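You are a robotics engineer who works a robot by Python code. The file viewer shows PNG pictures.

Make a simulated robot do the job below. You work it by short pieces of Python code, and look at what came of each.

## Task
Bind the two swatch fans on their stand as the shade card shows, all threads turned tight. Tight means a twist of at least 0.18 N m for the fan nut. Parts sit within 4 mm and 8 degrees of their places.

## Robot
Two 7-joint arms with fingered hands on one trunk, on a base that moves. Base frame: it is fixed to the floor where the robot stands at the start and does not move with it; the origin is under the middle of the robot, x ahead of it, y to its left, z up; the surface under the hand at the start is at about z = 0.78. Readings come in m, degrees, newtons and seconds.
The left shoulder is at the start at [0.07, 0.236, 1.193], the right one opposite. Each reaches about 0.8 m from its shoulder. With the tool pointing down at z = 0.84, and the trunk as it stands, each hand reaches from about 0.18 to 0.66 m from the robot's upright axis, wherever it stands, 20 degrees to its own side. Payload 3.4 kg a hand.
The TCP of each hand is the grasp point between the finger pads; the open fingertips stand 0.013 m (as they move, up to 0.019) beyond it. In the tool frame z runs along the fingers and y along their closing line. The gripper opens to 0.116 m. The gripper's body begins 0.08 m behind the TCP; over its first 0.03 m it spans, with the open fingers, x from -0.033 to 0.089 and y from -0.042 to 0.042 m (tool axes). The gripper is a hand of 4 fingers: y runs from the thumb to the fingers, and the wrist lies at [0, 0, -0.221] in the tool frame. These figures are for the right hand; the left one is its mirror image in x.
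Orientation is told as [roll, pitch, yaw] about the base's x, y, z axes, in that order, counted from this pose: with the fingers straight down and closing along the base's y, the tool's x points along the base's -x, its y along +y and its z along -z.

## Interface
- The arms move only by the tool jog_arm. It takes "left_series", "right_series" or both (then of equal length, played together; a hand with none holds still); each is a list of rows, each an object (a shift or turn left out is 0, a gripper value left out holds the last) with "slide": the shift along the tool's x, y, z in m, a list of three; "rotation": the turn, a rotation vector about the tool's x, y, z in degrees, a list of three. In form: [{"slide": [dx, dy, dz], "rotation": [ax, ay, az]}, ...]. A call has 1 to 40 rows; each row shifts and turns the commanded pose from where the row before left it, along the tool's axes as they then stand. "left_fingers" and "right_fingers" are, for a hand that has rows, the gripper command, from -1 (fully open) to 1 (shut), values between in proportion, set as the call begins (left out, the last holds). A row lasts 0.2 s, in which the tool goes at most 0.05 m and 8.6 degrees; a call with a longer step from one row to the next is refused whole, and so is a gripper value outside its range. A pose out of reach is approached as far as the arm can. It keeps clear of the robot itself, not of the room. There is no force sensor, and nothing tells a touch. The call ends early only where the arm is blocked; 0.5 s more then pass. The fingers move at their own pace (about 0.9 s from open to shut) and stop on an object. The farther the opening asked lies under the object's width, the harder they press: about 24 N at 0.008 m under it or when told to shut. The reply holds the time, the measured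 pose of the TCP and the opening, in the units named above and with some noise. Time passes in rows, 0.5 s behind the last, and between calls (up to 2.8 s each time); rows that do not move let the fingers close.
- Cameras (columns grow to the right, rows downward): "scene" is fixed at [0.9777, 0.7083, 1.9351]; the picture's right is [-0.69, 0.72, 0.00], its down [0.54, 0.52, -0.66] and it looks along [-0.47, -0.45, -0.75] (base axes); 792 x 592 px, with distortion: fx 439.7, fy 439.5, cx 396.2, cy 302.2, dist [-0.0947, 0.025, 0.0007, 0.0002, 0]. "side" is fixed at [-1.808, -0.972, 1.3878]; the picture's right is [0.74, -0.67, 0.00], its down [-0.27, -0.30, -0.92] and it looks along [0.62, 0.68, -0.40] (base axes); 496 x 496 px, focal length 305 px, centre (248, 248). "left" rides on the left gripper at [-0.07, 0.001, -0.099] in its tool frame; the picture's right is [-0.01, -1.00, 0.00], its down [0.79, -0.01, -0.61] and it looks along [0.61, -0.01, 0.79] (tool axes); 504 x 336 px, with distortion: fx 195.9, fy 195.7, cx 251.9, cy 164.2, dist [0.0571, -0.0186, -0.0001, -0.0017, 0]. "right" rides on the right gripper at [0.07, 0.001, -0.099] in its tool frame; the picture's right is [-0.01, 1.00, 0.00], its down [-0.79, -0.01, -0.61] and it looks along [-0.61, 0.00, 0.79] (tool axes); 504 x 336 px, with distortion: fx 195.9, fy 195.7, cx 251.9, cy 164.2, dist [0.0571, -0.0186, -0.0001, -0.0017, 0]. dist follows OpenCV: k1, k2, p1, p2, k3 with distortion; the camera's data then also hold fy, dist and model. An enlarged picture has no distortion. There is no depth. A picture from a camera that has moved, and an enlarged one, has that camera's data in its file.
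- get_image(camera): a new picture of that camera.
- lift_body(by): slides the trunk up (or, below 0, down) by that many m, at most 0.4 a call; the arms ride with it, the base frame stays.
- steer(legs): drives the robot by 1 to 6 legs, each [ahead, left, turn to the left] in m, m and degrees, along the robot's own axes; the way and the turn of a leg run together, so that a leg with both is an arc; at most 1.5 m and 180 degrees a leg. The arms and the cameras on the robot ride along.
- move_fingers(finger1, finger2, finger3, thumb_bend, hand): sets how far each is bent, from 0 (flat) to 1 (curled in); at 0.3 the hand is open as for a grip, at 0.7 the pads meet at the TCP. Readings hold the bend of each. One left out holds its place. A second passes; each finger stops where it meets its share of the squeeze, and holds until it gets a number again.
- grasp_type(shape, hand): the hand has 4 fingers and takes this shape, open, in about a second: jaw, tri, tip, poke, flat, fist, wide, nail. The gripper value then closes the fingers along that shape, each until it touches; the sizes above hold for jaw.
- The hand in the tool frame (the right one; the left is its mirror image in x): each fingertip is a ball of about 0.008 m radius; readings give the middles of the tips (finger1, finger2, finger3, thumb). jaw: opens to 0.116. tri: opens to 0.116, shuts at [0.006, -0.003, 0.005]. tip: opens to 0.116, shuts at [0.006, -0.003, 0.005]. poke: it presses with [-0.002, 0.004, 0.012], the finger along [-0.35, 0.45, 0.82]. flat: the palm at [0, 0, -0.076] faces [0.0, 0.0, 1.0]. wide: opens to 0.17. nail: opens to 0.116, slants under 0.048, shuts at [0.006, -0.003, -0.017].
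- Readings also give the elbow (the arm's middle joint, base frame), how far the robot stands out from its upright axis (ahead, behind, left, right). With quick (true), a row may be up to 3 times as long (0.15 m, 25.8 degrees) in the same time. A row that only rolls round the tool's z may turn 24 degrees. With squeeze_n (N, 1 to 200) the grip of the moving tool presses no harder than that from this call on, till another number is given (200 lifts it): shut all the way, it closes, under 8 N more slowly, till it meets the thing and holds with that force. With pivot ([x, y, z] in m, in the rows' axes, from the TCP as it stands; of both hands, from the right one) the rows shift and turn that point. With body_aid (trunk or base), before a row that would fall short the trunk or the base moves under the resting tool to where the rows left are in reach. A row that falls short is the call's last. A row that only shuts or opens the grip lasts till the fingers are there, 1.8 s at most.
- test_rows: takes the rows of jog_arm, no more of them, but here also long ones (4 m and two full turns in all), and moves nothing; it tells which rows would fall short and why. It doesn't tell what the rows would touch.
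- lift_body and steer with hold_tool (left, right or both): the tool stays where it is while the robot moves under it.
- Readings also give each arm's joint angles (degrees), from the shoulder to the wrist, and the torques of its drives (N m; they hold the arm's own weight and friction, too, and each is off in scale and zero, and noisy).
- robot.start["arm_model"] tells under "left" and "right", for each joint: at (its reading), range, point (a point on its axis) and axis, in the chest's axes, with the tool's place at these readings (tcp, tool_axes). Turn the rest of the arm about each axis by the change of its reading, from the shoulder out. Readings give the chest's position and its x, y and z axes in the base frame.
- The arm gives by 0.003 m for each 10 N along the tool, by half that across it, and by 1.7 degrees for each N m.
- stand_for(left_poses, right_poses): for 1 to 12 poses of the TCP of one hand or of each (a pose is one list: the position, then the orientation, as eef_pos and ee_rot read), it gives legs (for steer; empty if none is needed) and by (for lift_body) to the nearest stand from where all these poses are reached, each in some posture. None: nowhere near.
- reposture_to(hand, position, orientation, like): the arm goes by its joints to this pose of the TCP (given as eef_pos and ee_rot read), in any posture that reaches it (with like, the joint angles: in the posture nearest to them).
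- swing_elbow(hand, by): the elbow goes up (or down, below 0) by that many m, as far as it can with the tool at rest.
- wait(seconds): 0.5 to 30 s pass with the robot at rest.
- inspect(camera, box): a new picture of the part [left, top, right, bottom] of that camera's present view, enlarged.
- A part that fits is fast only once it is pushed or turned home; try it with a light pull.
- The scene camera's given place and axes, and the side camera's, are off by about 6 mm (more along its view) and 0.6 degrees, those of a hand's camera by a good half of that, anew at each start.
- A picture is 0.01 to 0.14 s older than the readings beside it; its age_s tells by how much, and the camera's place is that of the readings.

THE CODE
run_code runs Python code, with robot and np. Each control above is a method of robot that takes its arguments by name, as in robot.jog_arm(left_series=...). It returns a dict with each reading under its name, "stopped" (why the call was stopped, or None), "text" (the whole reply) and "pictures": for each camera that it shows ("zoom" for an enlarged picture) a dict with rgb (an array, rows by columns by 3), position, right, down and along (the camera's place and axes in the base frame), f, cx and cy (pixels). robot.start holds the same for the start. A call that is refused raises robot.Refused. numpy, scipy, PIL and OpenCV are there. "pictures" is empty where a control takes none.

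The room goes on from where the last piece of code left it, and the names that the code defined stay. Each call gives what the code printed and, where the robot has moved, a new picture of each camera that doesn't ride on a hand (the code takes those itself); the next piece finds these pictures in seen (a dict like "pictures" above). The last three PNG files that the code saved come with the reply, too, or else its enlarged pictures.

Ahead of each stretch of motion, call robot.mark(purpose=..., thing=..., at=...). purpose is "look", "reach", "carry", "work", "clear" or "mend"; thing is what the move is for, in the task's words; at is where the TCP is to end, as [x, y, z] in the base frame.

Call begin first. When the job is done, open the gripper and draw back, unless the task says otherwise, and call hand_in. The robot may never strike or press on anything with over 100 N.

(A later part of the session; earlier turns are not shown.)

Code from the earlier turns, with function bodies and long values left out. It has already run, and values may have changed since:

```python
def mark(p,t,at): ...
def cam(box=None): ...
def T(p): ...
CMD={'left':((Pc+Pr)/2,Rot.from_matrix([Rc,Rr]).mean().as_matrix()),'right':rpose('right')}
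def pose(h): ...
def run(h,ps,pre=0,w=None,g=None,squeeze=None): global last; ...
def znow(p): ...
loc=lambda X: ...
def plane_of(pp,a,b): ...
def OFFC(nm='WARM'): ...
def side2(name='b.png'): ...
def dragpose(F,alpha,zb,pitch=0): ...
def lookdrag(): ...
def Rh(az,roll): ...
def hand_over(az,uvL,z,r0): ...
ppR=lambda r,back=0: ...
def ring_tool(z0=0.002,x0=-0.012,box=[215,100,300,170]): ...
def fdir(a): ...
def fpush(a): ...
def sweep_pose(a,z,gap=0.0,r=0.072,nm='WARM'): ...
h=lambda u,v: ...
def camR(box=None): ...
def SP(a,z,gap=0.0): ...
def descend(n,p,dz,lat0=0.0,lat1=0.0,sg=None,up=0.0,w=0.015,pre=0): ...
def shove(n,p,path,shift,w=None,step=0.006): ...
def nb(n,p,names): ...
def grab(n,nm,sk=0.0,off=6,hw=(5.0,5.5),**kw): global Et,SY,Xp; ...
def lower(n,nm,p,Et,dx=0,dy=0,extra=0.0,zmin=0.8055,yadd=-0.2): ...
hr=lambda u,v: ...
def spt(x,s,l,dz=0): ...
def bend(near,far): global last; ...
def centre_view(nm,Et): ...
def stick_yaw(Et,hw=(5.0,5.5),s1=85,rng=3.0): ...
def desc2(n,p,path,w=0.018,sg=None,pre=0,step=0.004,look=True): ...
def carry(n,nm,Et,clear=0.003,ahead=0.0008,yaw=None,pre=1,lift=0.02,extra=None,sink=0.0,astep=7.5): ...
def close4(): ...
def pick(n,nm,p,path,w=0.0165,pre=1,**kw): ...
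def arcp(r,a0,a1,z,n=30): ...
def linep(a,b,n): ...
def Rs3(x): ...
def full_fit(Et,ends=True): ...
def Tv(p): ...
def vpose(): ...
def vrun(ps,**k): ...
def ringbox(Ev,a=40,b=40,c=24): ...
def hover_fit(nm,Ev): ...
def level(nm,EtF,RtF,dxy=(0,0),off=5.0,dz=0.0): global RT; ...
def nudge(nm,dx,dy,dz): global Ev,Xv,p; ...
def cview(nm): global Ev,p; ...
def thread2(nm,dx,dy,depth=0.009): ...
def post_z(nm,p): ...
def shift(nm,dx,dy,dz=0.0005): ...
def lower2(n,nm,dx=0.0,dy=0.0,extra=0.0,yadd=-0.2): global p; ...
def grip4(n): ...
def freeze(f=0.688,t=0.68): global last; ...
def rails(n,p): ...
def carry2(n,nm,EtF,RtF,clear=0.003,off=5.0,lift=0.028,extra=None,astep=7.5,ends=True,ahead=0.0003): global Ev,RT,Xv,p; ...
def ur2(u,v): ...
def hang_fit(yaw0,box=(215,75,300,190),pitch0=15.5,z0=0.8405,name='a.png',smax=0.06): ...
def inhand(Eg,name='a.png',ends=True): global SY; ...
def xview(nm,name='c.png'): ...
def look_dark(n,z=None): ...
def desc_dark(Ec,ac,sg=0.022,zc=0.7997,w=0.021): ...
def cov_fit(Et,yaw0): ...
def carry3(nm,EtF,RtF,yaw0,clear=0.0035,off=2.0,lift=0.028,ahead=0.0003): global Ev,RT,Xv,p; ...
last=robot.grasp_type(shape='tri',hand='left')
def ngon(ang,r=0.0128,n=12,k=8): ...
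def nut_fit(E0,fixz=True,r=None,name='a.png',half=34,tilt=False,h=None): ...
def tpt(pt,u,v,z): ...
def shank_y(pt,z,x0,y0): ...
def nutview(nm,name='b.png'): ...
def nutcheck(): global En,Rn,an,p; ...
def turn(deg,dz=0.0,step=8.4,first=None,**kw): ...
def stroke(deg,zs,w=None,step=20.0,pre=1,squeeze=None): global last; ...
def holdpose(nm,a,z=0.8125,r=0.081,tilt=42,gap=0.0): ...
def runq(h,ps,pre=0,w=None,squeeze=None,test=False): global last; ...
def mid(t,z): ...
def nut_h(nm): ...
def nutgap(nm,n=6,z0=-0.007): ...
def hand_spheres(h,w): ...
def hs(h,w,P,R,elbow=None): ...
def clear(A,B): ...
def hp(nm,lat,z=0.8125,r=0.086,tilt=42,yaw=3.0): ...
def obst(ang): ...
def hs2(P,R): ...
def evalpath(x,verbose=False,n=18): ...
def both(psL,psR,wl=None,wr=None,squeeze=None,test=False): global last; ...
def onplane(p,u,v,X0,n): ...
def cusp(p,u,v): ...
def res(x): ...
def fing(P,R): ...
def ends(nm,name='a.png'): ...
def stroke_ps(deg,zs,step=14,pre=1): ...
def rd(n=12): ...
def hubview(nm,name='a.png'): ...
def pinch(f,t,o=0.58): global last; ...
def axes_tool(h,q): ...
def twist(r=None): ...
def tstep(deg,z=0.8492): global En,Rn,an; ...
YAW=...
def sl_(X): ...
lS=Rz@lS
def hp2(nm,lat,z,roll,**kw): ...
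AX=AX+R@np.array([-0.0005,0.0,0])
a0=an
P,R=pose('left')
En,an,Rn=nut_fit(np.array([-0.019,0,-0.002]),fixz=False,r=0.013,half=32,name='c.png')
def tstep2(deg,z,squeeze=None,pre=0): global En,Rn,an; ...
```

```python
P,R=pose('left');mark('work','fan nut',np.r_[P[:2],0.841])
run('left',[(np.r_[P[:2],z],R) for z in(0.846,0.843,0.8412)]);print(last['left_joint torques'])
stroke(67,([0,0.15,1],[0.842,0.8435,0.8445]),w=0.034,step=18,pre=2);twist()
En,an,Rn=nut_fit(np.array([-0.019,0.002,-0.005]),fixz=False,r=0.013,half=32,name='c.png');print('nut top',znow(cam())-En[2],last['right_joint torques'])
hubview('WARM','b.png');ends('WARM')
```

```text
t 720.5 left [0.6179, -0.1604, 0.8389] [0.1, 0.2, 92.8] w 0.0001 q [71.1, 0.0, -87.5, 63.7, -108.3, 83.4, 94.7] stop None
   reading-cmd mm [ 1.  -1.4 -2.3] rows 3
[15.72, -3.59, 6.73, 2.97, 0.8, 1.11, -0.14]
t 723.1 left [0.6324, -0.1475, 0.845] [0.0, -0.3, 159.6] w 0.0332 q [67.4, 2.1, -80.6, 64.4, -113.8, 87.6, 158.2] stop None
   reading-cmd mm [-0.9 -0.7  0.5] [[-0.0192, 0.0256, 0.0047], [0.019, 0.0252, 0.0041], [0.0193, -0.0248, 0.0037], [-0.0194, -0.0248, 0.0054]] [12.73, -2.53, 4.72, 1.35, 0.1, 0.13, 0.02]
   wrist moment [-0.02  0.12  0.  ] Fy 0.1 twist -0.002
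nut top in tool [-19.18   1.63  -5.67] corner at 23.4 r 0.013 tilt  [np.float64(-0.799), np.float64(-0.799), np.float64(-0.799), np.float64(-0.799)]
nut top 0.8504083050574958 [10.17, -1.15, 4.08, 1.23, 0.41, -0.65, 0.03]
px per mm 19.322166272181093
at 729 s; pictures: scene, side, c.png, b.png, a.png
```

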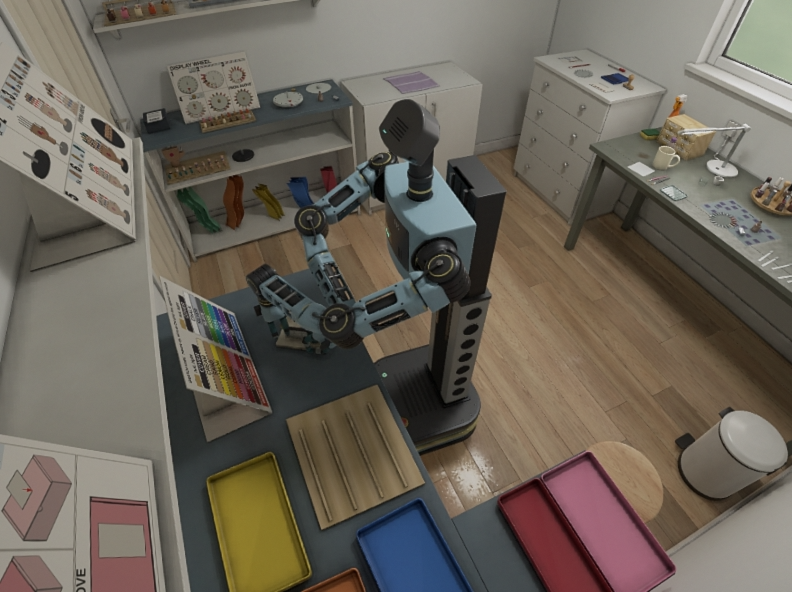

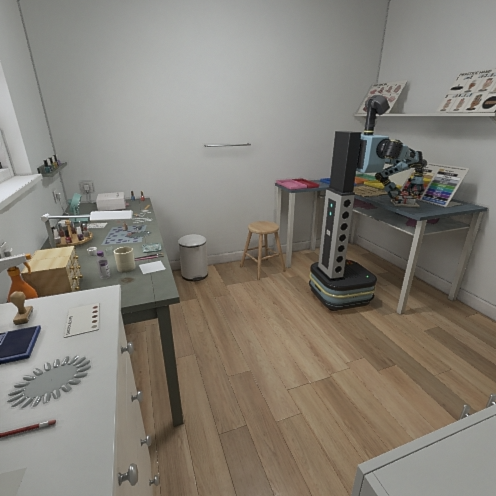

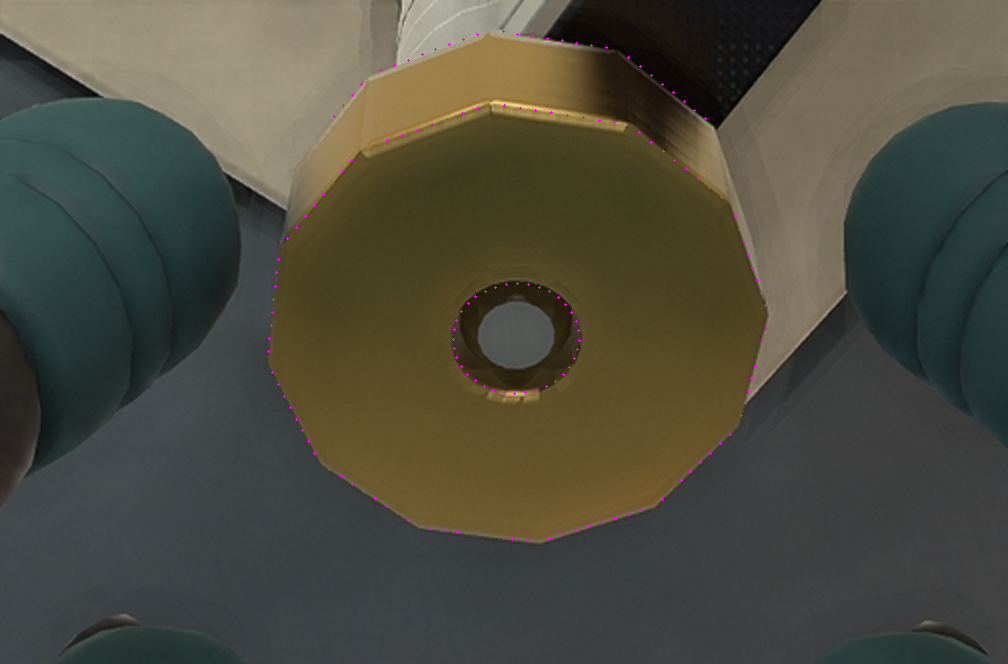

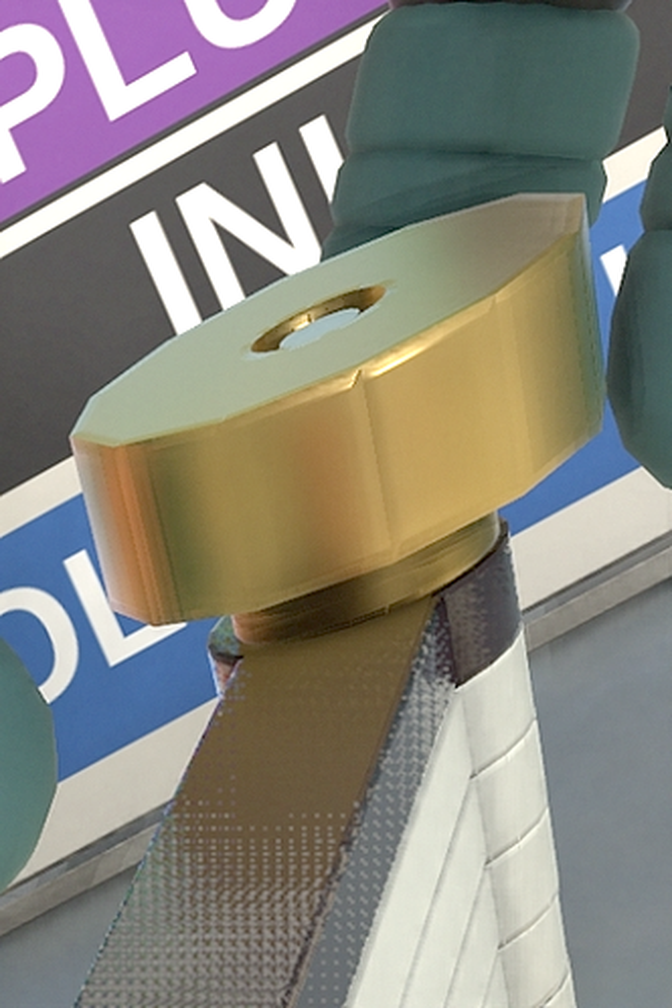

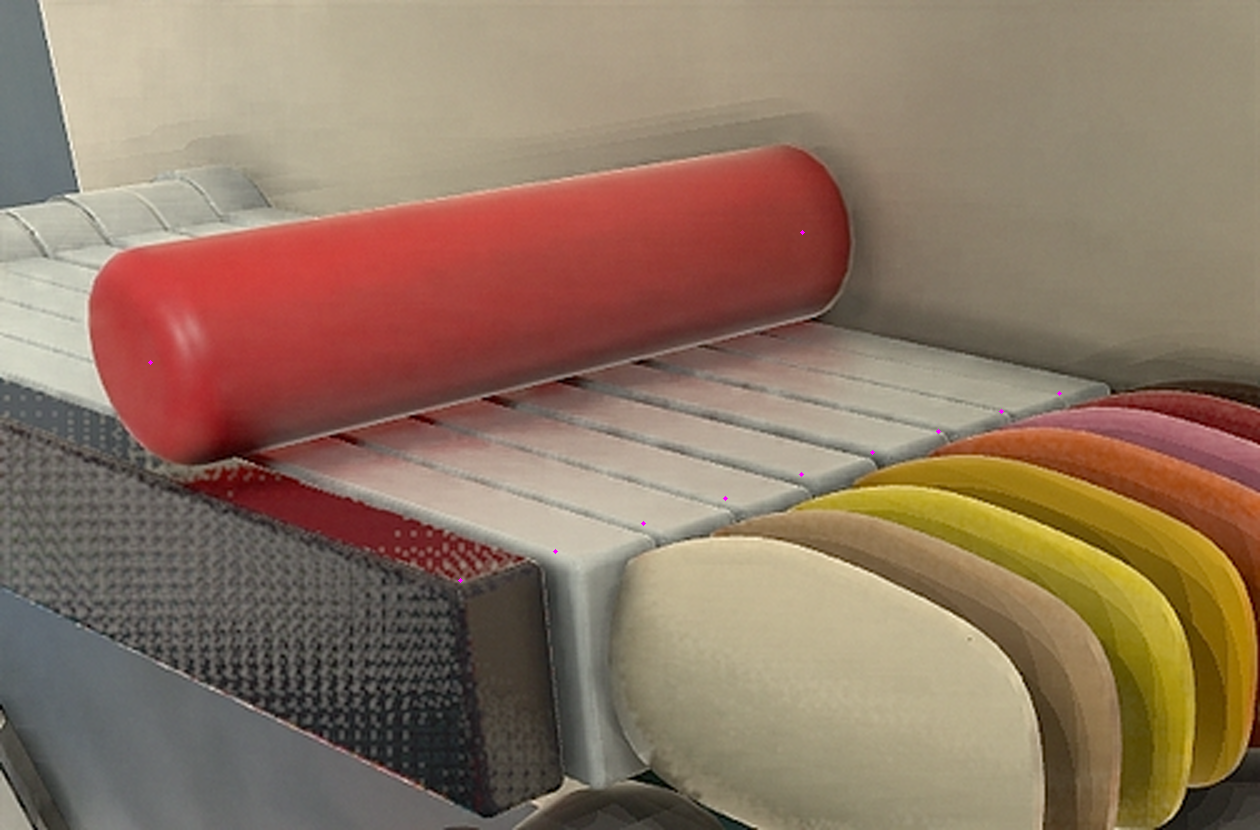

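```python
P,R=pose('left');AX=P+R@np.array([En[0],En[1],0]);PV=np.array([-0.0191,0.0026,0])
mark('work','fan nut',np.r_[AX[:2],0.844])
Q=np.r_[AX[:2],0.844]-R@PV
run('left',[(Q,R)]*4,g=1.0,squeeze=200);print(last['left_bend'],last['left_fingertips'],last['left_joint torques']);twist()
En,an,Rn=nut_fit(En,fixz=False,r=0.013,half=32,name='c.png')
def tstep2(deg,z,squeeze=None,pre=0):
    global En,an,Rn
    a0=an;y0=last['left_ee_rot'][2];ok=stroke(deg,([0,1],[pose('left')[0][2],z]),step=8,pre=pre,squeeze=squeeze);Tq=twist()
    En,an,Rn=nut_fit(En,fixz=False,r=0.013,half=32,name='c.png');sl=(a0-an+8)%30-8
    print('   slip',round(sl,1),'nut turned',round(y0-last['left_ee_rot'][2]-sl,1),'yaw lag',round(last['left_ee_rot'][2]-YAW[0],1),'nut top',round(last['left_eef_pos'][2]-En[2],4),'right',last['right_joint torques']);return Tq,sl
for k in range(4):
    Tq,sl=tstep2(-13,0.844)
    if Tq>0.3 or not(-0.013<En[2]<0.003): break
hubview('WARM','b.png');ends('WARM')
```

```text
t 731.4 left [0.631, -0.1464, 0.8435] [-0.1, -0.2, 159.5] w 0.0028 q [67.1, 2.5, -80.8, 64.8, -114.0, 87.4, 158.3] stop None
   reading-cmd mm [-2.5 -0.5 -0.5] rows 4
[0.61, 0.69, 0.68, 0.69] [[-0.0193, 0.0203, 0.0067], [0.0186, 0.01, 0.0036], [0.0185, -0.0114, 0.0037], [-0.0189, -0.0131, 0.006]] [15.52, -3.42, 6.26, 3.02, 0.26, -0.52, 0.02]
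   wrist moment [0.64 0.02 0.  ] Fy -2.9 twist 0.054
nut top in tool [-18.72   3.52  -8.12] corner at 8.0 r 0.013 tilt  [np.float64(-0.801), np.float64(-0.801), np.float64(-0.801), np.float64(-0.801)]
t 732.6 left [0.6301, -0.1516, 0.8415] [-0.4, 0.1, 146.6] w 0.0002 q [68.0, 1.4, -82.2, 63.7, -113.3, 86.6, 145.8] stop None
   reading-cmd mm [-2.  -1.6 -2.5] [[-0.0193, 0.0203, 0.0067], [0.0197, 0.0067, 0.0053], [0.0183, -0.0087, 0.0053], [-0.0189, -0.0124, 0.0078]] [16.85, -3.96, 6.86, 2.97, 0.32, -0.23, 0.08]
   wrist moment [0.43 0.09 0.06] Fy -1.9 twist -0.024
nut top in tool [-19.02   3.45  -8.94] corner at 4.3 r 0.013 tilt  [np.float64(-0.855), np.float64(-0.855), np.float64(-0.855), np.float64(-0.855)]
   slip 3.7 nut turned 9.2 yaw lag -0.4 nut top 0.8504 right [6.82, -2.41, 3.25, 1.68, 1.28, 0.65, 0.16]
t 733.8 left [0.6279, -0.1547, 0.8418] [0.0, 0.0, 133.7] w 0.0002 q [68.7, 0.8, -83.2, 63.1, -112.1, 85.8, 133.0] stop None
   reading-cmd mm [-1.9 -1.  -2.2] [[-0.0182, 0.0181, 0.0083], [0.0187, 0.0073, 0.0055], [0.0188, -0.0078, 0.0062], [-0.0186, -0.0124, 0.0072]] [17.24, -4.05, 7.32, 3.32, 0.23, -0.44, -0.01]
   wrist moment [ 0.52 -0.21 -0.03] Fy -2.3 twist 0.074
nut top in tool [-18.84   2.85  -9.31] corner at 4.0 r 0.013 tilt  [np.float64(-0.888), np.float64(-0.888), np.float64(-0.888), np.float64(-0.888)]
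   slip 0.3 nut turned 12.6 yaw lag -0.3 nut top 0.8511 right [8.69, -0.98, 3.3, 1.32, 0.81, 0.02, 0.11]
t 735.1 left [0.6256, -0.1576, 0.8397] [-0.3, -0.1, 120.8] w 0.0002 q [69.3, -0.2, -84.5, 62.0, -111.3, 85.3, 120.6] stop None
   reading-cmd mm [-1.2 -0.8 -4.3] [[-0.0191, 0.017, 0.0079], [0.0187, 0.0073, 0.0055], [0.0188, -0.0078, 0.0062], [-0.0191, -0.0109, 0.0067]] [19.45, -5.05, 8.54, 3.12, 0.28, -0.29, -0.06]
   wrist moment [ 0.43 -0.16 -0.08] Fy -1.9 twist 0.116
nut top in tool [-19.14   2.95 -10.49] corner at 1.8 r 0.013 tilt  [np.float64(-0.909), np.float64(-0.909), np.float64(-0.909), np.float64(-0.909)]
   slip 2.1 nut turned 10.8 yaw lag -0.2 nut top 0.8502 right [9.88, -0.83, 3.94, 1.42, 0.4, -0.33, 0.07]
t 736.1 left [0.6219, -0.1614, 0.8391] [0.0, -0.1, 107.7] w 0.0002 q [69.9, -0.7, -85.5, 61.7, -110.2, 84.6, 108.0] stop None
   reading-cmd mm [-1.2 -2.3 -4.9] [[-0.0191, 0.017, 0.0079], [0.0187, 0.0073, 0.0055], [0.0188, -0.0078, 0.0062], [-0.0191, -0.0109, 0.0067]] [19.08, -4.69, 8.09, 3.22, 0.41, 0.08, -0.01]
   wrist moment [ 0.39  0.14 -0.03] Fy -1.7 twist 0.063
nut top in tool [-19.49   3.05 -11.17] corner at 2.0 r 0.013 tilt  [np.float64(-0.932), np.float64(-0.932), np.float64(-0.932), np.float64(-0.932)]
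   slip -0.2 nut turned 13.3 yaw lag -0.3 nut top 0.8503 right [9.91, -1.57, 4.08, 1.32, 0.37, -0.47, -0.04]
px per mm 19.316275546700783
at 736 s; pictures: scene, side, c.png, b.png, a.png
```

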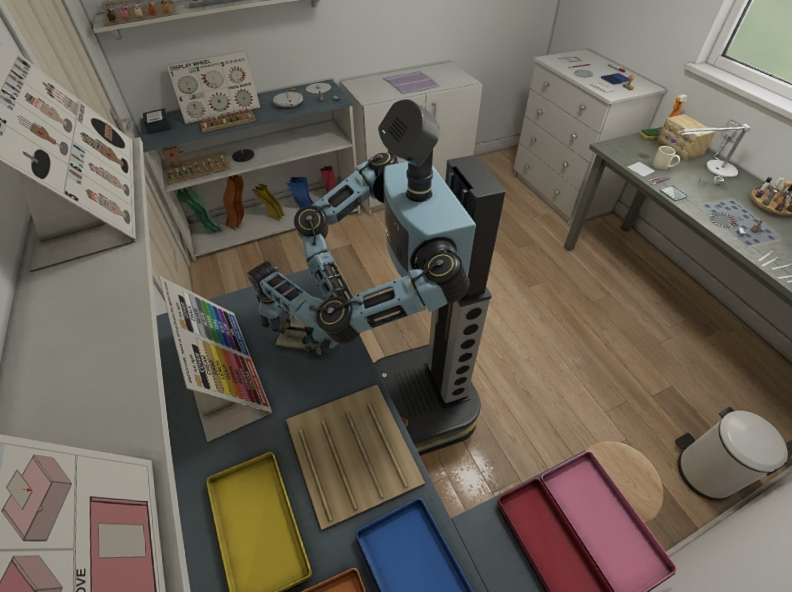

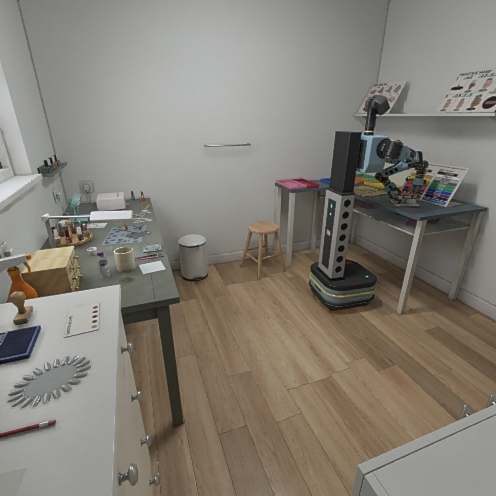

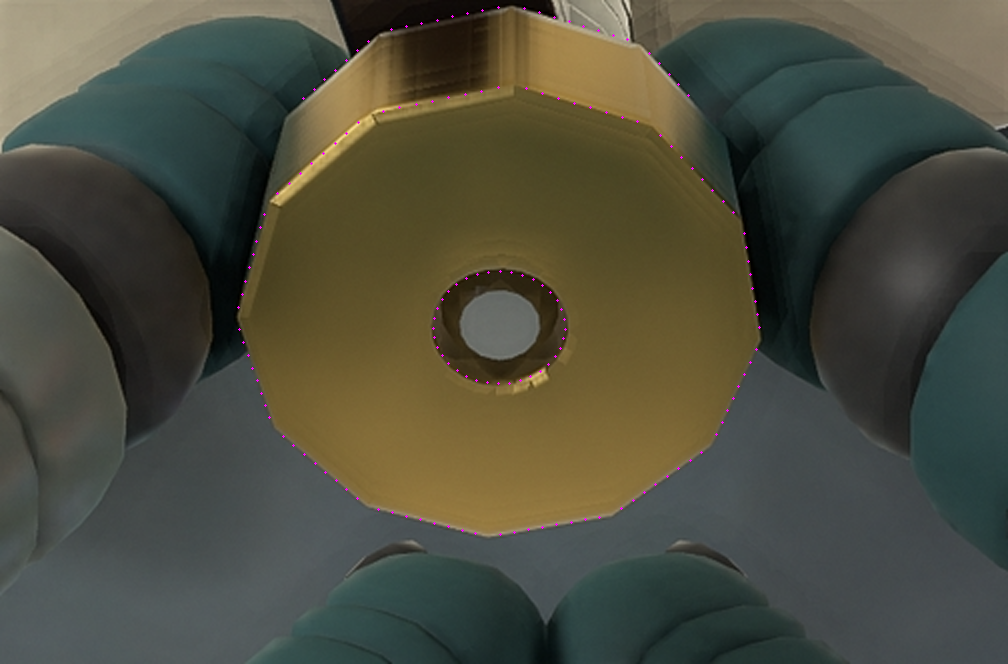

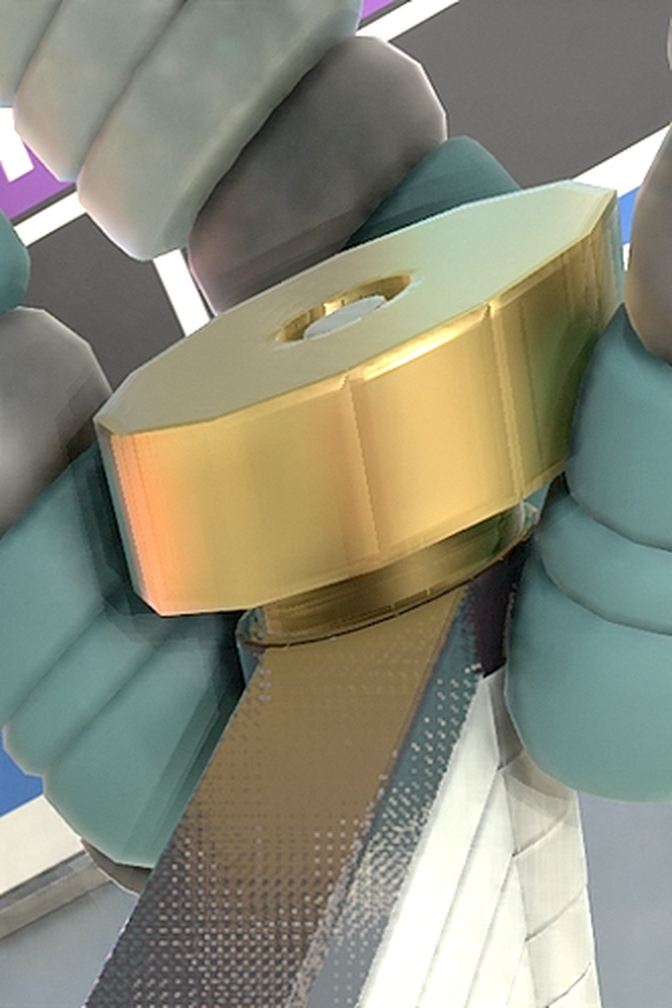

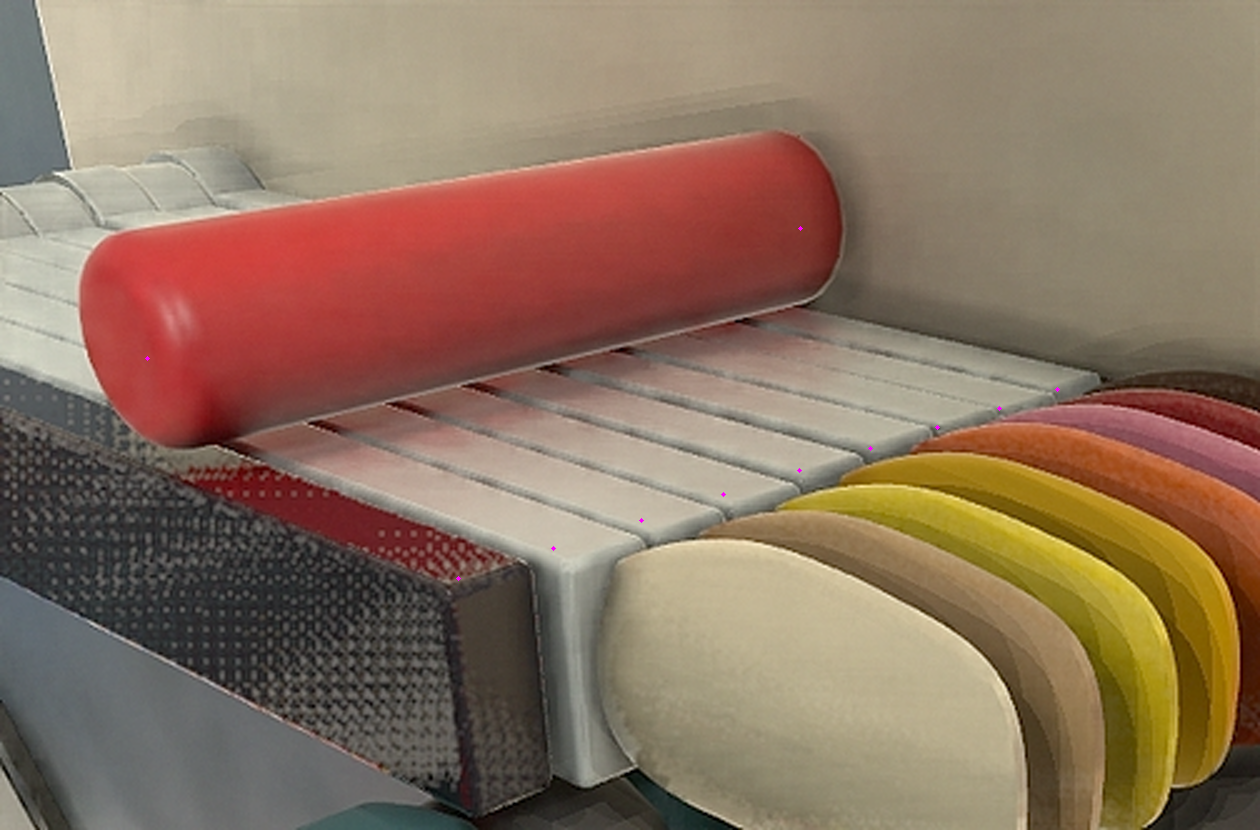

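```python
P,R=pose('left');mark('work','fan nut',np.r_[AX[:2],0.843])
y0=YAW[0];psL=[(np.r_[P[:2],0.841],R)]*2;CMDs=CMD['left']
psL+=stroke_ps(165-y0,([0,1],[0.8415,0.8435]),step=18,pre=0)
e3=hp2('WARM',-0.0031,0.8100,2.2);psR=[e3]*len(psL)
if both(psL,psR,wl=0.034): YAW[0]=165.0
En,an,Rn=nut_fit(np.array([-0.019,0.0026,-0.006]),fixz=False,r=0.013,half=32,name='c.png');ends('WARM','b.png')
P,R=pose('left');AX=P+R@np.array([En[0],En[1],0]);PV=np.array([-0.0191,0.003,0]);Q=np.r_[AX[:2],0.8432]-R@PV
run('left',[(Q,R)]*3,g=1.0);print(last['left_bend'],last['left_fingertips'],last['left_joint torques']);twist()
En,an,Rn=nut_fit(En,fixz=False,r=0.013,half=32,name='c.png')
for k in range(3):
    Tq,sl=tstep2(-20,0.8432)
    if Tq>0.3 or not(-0.013<En[2]<0.003): break
hubview('WARM','b.png');ends('WARM')
```

```text
t 738.2 left [0.6326, -0.1447, 0.8442] [0.0, -0.3, 164.6] w 0.0342 q [67.4, 2.5, -80.8, 64.9, -113.8, 87.6, 163.3] stop None
   reading-cmd mm [-1.2 -0.5  0.7]
t 738.2 right [0.5886, -0.0521, 0.8122] [-42.4, 2.3, 32.9] w 0.0002 q [76.6, -11.6, -119.5, 86.0, 49.1, -95.8, -41.8] stop None
   reading-cmd mm [1.2 3.3 2.5]
nut top in tool [-20.13   3.58  -6.24] corner at 29.8 r 0.013 tilt  [np.float64(-0.802), np.float64(-0.802), np.float64(-0.802), np.float64(-0.802)]
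px per mm 18.90901336632136
t 739.4 left [0.6316, -0.1465, 0.8441] [0.0, -0.3, 164.5] w 0.0106 q [67.3, 2.5, -80.8, 65.1, -113.8, 87.6, 163.5] stop None
   reading-cmd mm [-1.1 -2.   0.9] rows 3
[0.6, 0.65, 0.67, 0.67] [[-0.0182, 0.0223, 0.0056], [0.0185, 0.0155, 0.0034], [0.0185, -0.0121, 0.0044], [-0.0191, -0.0155, 0.0061]] [12.97, -1.6, 4.15, 1.46, 0.08, 0.14, 0.0]
   wrist moment [-0.04  0.1  -0.02] Fy 0.2 twist 0.016
nut top in tool [-18.69   3.19  -6.61] corner at 29.8 r 0.013 tilt  [np.float64(-0.814), np.float64(-0.814), np.float64(-0.814), np.float64(-0.814)]
t 740.8 left [0.6294, -0.1519, 0.8422] [0.1, -0.1, 144.9] w 0.0 q [68.4, 1.4, -82.6, 63.8, -112.3, 86.1, 144.2] stop None
   reading-cmd mm [-1.4 -0.9 -1. ] [[-0.019, 0.0188, 0.0075], [0.0187, 0.0138, 0.0033], [0.0191, -0.0035, 0.0047], [-0.0189, -0.0135, 0.0069]] [13.58, -2.94, 4.85, 2.4, 0.28, 0.32, -0.04]
   wrist moment [-0.04  0.38 -0.06] Fy 0.2 twist 0.057
nut top in tool [-18.18   2.49  -8.06] corner at 17.4 r 0.013 tilt  [np.float64(-0.842), np.float64(-0.842), np.float64(-0.842), np.float64(-0.842)]
   slip 12.4 nut turned 7.2 yaw lag -0.1 nut top 0.8503 right [11.09, -0.75, 4.21, 1.11, 0.24, -1.01, 0.02]
t 742.2 left [0.6253, -0.1587, 0.8405] [-0.3, 0.1, 124.6] w 0.0021 q [69.4, 0.0, -84.7, 62.4, -111.2, 85.0, 124.7] stop None
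   reading-cmd mm [-1.6 -2.3 -2.7] [[-0.019, 0.017, 0.0069], [0.0187, 0.0134, 0.0037], [0.0193, -0.0011, 0.0045], [-0.0207, -0.012, 0.0061]] [19.55, -3.83, 7.97, 2.98, -0.04, -0.03, -0.21]
   wrist moment [ 0.04 -0.09 -0.23] Fy -0.2 twist 0.233
nut top in tool [-18.47   2.76 -11.09] corner at 13.4 r 0.013 tilt  [np.float64(-0.889), np.float64(-0.889), np.float64(-0.889), np.float64(-0.889)]
   slip 4.0 nut turned 16.3 yaw lag -0.4 nut top 0.8516 right [11.31, -0.67, 3.94, 1.73, 0.27, -0.66, 0.04]
t 743.8 left [0.6197, -0.159, 0.8416] [-0.1, 0.0, 104.3] w 0.0 q [70.3, -0.4, -86.2, 62.5, -109.6, 84.3, 105.1] stop None
   reading-cmd mm [-1.6  1.1 -1.6] [[-0.0192, 0.0178, 0.0094], [0.0175, 0.0098, 0.0058], [0.0188, -0.0056, 0.0051], [-0.0183, -0.0122, 0.0077]] [19.54, -3.1, 8.0, 2.14, -0.61, -0.9, -0.04]
   wrist moment [-0.33 -1.09 -0.06] Fy 1.5 twist 0.032
nut top in tool [-15.6   3.2  -9.8] corner at 23.4 r 0.013 tilt  [np.float64(-0.946), np.float64(-0.946), np.float64(-0.946), np.float64(-0.946)]
   slip 20.0 nut turned 0.3 yaw lag -0.7 nut top 0.8514 right [10.13, -1.47, 4.72, 1.54, 0.32, -0.73, 0.06]
px per mm 18.90712874089331
at 744 s; pictures: scene, side, c.png, b.png, a.png
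```

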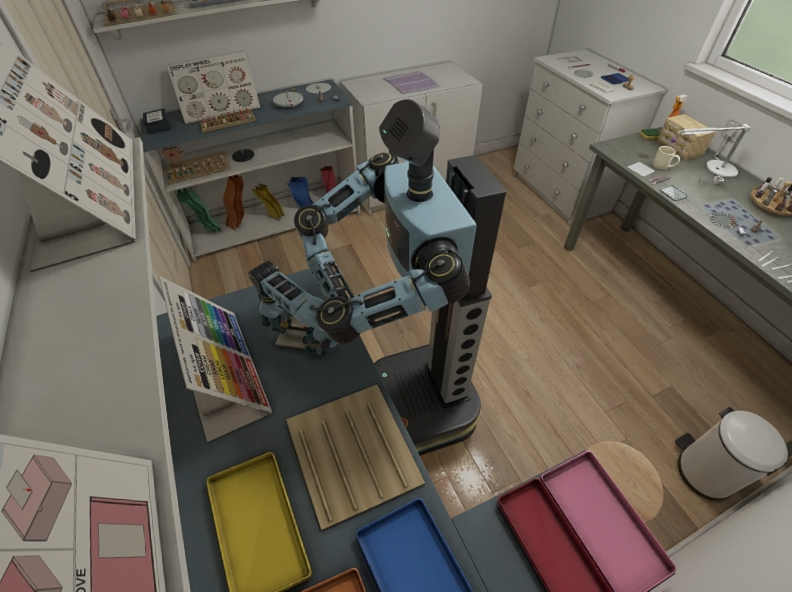

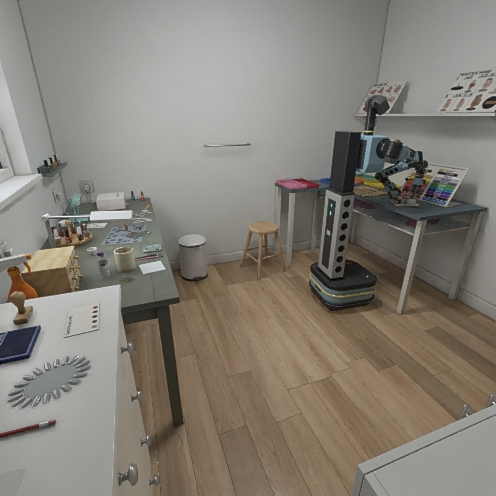

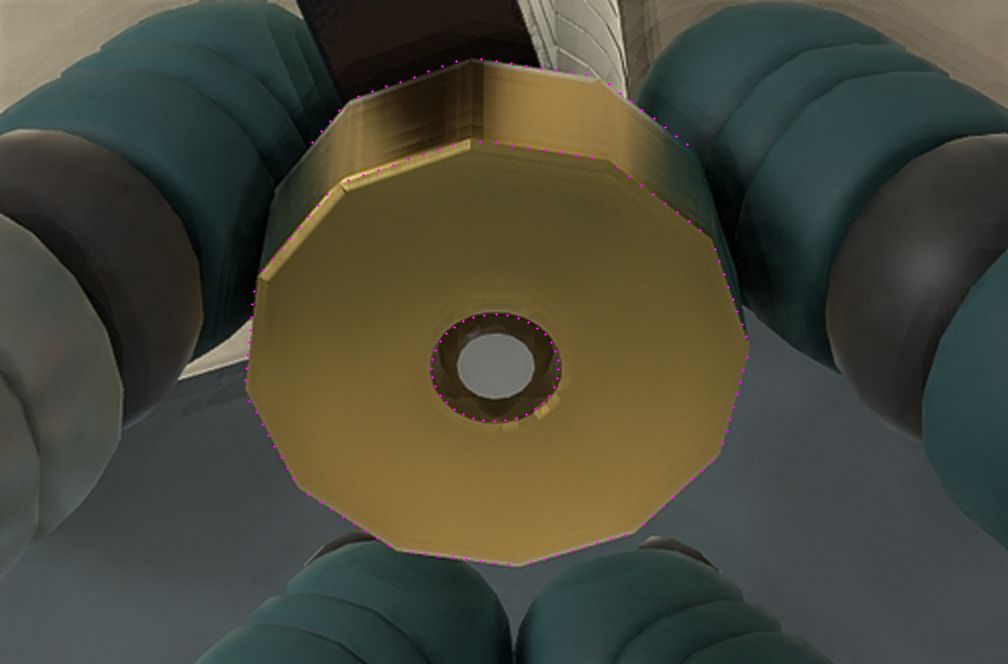

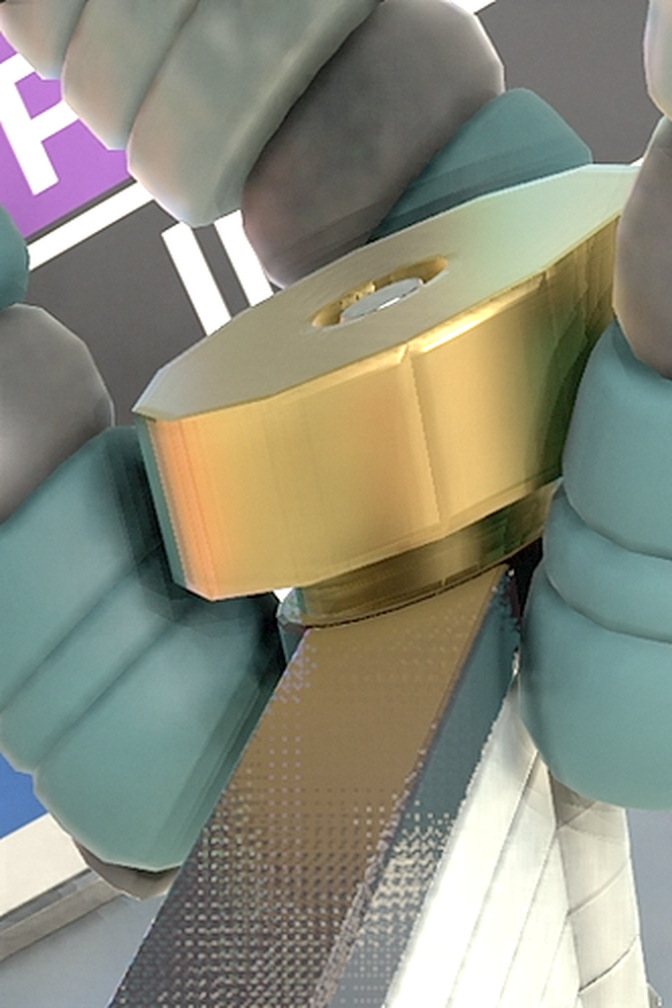

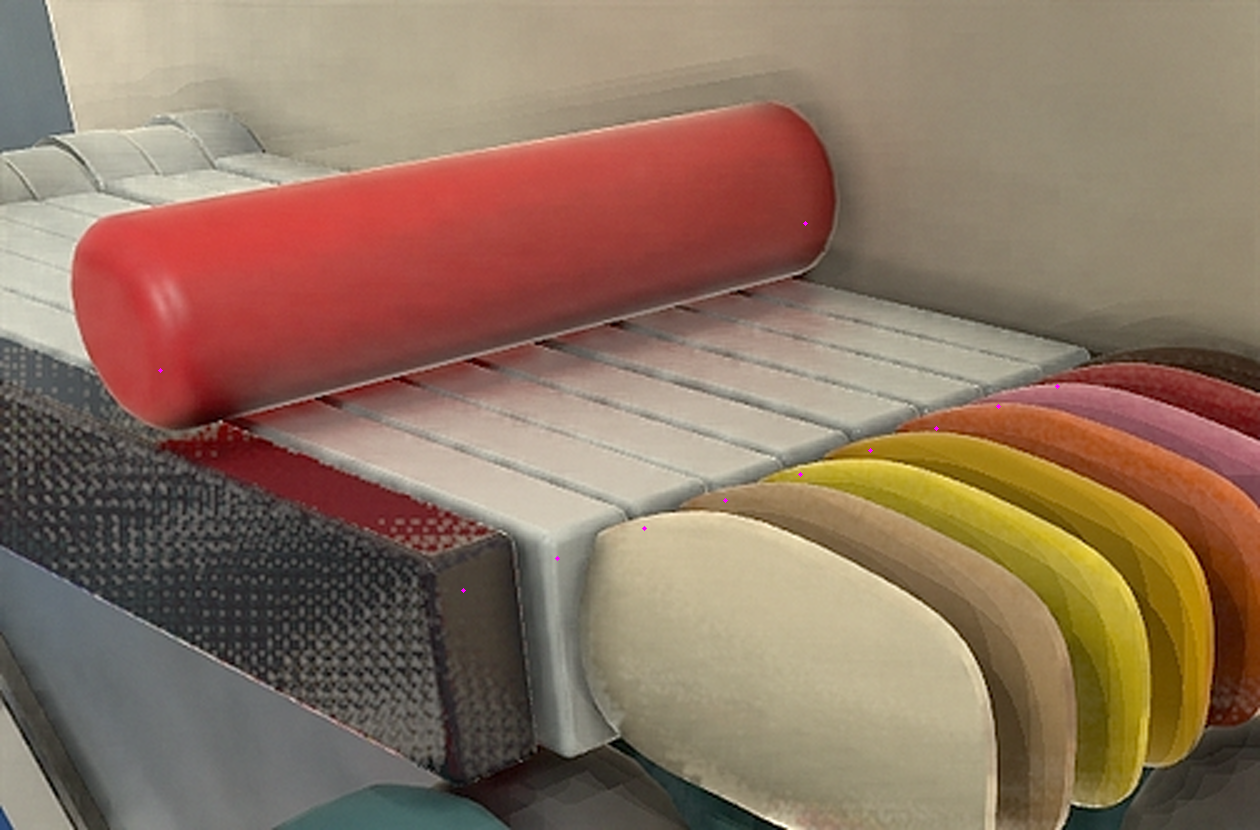

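```python
P,R=pose('left');AX=AX+0.0018*lS;mark('work','fan nut',np.r_[AX[:2],0.8445])
run('left',[(np.r_[P[:2],0.841],R)])
stroke(148-YAW[0],([0,0.3,1],[0.8415,0.8425,0.8445]),w=0.034,step=16,pre=1)
En,an,Rn=nut_fit(np.array([-0.019,0.003,-0.005]),fixz=False,r=0.013,half=32,name='c.png')
P,R=pose('left');AX=P+R@np.array([En[0],En[1],0]);PV=np.array([-0.0191,0.0028,0]);Q=np.r_[AX[:2],0.8445]-R@PV
run('left',[(Q,R)]*6,g=1.0);print(last['left_bend'],last['left_fingertips'],last['left_joint torques']);twist()
En,an,Rn=nut_fit(En,fixz=False,r=0.013,half=32,name='c.png')
for k in range(5):
    Tq,sl=tstep2(-7,0.8445)
    if Tq>0.33 or not(-0.013<En[2]<0.003): break
hubview('WARM','b.png');ends('WARM')
```

```text
t 744.3 left [0.6187, -0.1594, 0.8404] [0.2, 0.1, 104.5] w 0.0 q [70.1, -0.3, -86.1, 62.5, -109.5, 84.1, 105.1] stop None
   reading-cmd mm [-2.6  0.7 -0.6] rows 1
t 746.6 left [0.6291, -0.1518, 0.8455] [0.0, -0.2, 147.6] w 0.0334 q [68.8, 1.4, -82.7, 63.8, -112.0, 86.5, 147.1] stop None
   reading-cmd mm [-0.7 -0.7  1. ] [[-0.0191, 0.0247, 0.0054], [0.0192, 0.0246, 0.0043], [0.0183, -0.024, 0.0047], [-0.0194, -0.025, 0.0047]] [13.75, -2.73, 4.34, 1.36, 0.0, 0.13, -0.01]
nut top in tool [-15.98   5.08  -5.21] corner at 8.8 r 0.013 tilt  [np.float64(-0.813), np.float64(-0.705), np.float64(-0.417), np.float64(-0.381)]
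t 748.4 left [0.6304, -0.1532, 0.8461] [-0.1, -0.3, 147.3] w 0.0005 q [69.0, 0.5, -82.7, 62.2, -111.8, 86.6, 146.0] stop None
   reading-cmd mm [-0.8  1.5  1.6] rows 6
[0.58, 0.69, 0.7, 0.7] [[-0.0187, 0.026, 0.0054], [0.019, 0.0091, 0.0053], [0.0188, -0.0077, 0.0051], [-0.0193, -0.0128, 0.0078]] [12.92, -3.27, 4.99, 2.32, 0.16, -0.91, 0.13]
   wrist moment [ 0.9  -0.42  0.11] Fy -4.0 twist -0.034
nut top in tool [-18.28   5.34  -4.37] corner at 9.0 r 0.013 tilt  [np.float64(-0.751), np.float64(-0.751), np.float64(-0.751), np.float64(-0.751)]
t 749.4 left [0.63, -0.1558, 0.8447] [-0.1, -0.3, 140.4] w 0.0 q [69.3, 0.0, -83.3, 61.6, -111.4, 86.1, 139.2] stop None
   reading-cmd mm [-0.1  1.   0.2] [[-0.0193, 0.0232, 0.0061], [0.0194, 0.0065, 0.0063], [0.0188, -0.0093, 0.0063], [-0.0178, -0.0123, 0.0075]] [15.31, -4.01, 6.05, 1.91, 0.24, -0.44, 0.1]
   wrist moment [ 0.54 -0.16  0.08] Fy -2.4 twist -0.035
nut top in tool [-18.52   4.6   -6.38] corner at 0.6 r 0.013 tilt  [np.float64(-0.841), np.float64(-0.841), np.float64(-0.841), np.float64(-0.841)]
   slip 8.4 nut turned -1.5 yaw lag -0.6 nut top 0.8511 right [10.65, -1.39, 4.57, 0.9, -0.01, -0.85, 0.04]
t 751.2 left [0.627, -0.1607, 0.8431] [0.0, -0.1, 133.8] w 0.0 q [69.5, -0.5, -83.9, 61.2, -111.0, 85.5, 132.8] stop None
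   reading-cmd mm [-1.8 -2.  -1.4] [[-0.0193, 0.0176, 0.0082], [0.0194, 0.0065, 0.0063], [0.0183, -0.0084, 0.0057], [-0.0178, -0.0141, 0.0071]] [17.17, -3.01, 6.84, 2.64, 0.03, -0.07, 0.07]
   wrist moment [ 0.11 -0.08  0.05] Fy -0.5 twist -0.04
nut top in tool [-18.68   2.42  -7.09] corner at 23.8 r 0.013 tilt  [np.float64(-0.852), np.float64(-0.852), np.float64(-0.852), np.float64(-0.852)]
   slip 6.7 nut turned -0.1 yaw lag -0.2 nut top 0.8502 right [11.75, -0.57, 4.53, 1.89, 0.19, -0.86, 0.1]
t 752.2 left [0.6247, -0.1611, 0.8428] [0.1, 0.2, 127.1] w 0.0 q [69.7, -0.3, -84.6, 61.9, -110.8, 84.9, 126.8] stop None
   reading-cmd mm [-2.6 -0.6 -1.7] [[-0.0193, 0.0176, 0.0082], [0.0194, 0.0065, 0.0063], [0.0183, -0.0084, 0.0057], [-0.0192, -0.012, 0.0057]] [19.68, -2.71, 7.82, 2.75, -0.09, 0.29, -0.13]
   wrist moment [-0.19  0.13 -0.15] Fy 0.9 twist 0.134
nut top in tool [-18.97   2.68  -9.42] corner at 18.1 r 0.013 tilt  [np.float64(-0.837), np.float64(-0.837), np.float64(-0.837), np.float64(-0.837)]
   slip 5.7 nut turned 1.0 yaw lag 0.1 nut top 0.8522 right [10.56, -0.95, 4.11, 0.89, 0.21, -0.68, -0.07]
t 752.9 left [0.624, -0.1632, 0.8433] [0.0, -0.1, 120.3] w 0.0 q [70.1, -1.0, -85.1, 61.2, -110.2, 84.9, 120.1] stop None
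   reading-cmd mm [-1.5 -1.1 -1.2] [[-0.0193, 0.0176, 0.0082], [0.0194, 0.0065, 0.0063], [0.0183, -0.0084, 0.0057], [-0.0198, -0.0114, 0.0051]] [19.85, -4.07, 7.86, 2.88, 0.23, 0.31, -0.31]
   wrist moment [ 0.1   0.34 -0.33] Fy -0.5 twist 0.339
nut top in tool [-19.43   2.78 -10.17] corner at 11.1 r 0.013 tilt  [np.float64(-0.79), np.float64(-0.79), np.float64(-0.79), np.float64(-0.79)]
   slip 7.0 nut turned -0.2 yaw lag 0.3 nut top 0.8535 right [10.37, -0.95, 4.3, 1.75, 0.33, -0.42, 0.08]
px per mm 18.94364848689171
at 753 s; pictures: scene, side, c.png, b.png, a.png
```

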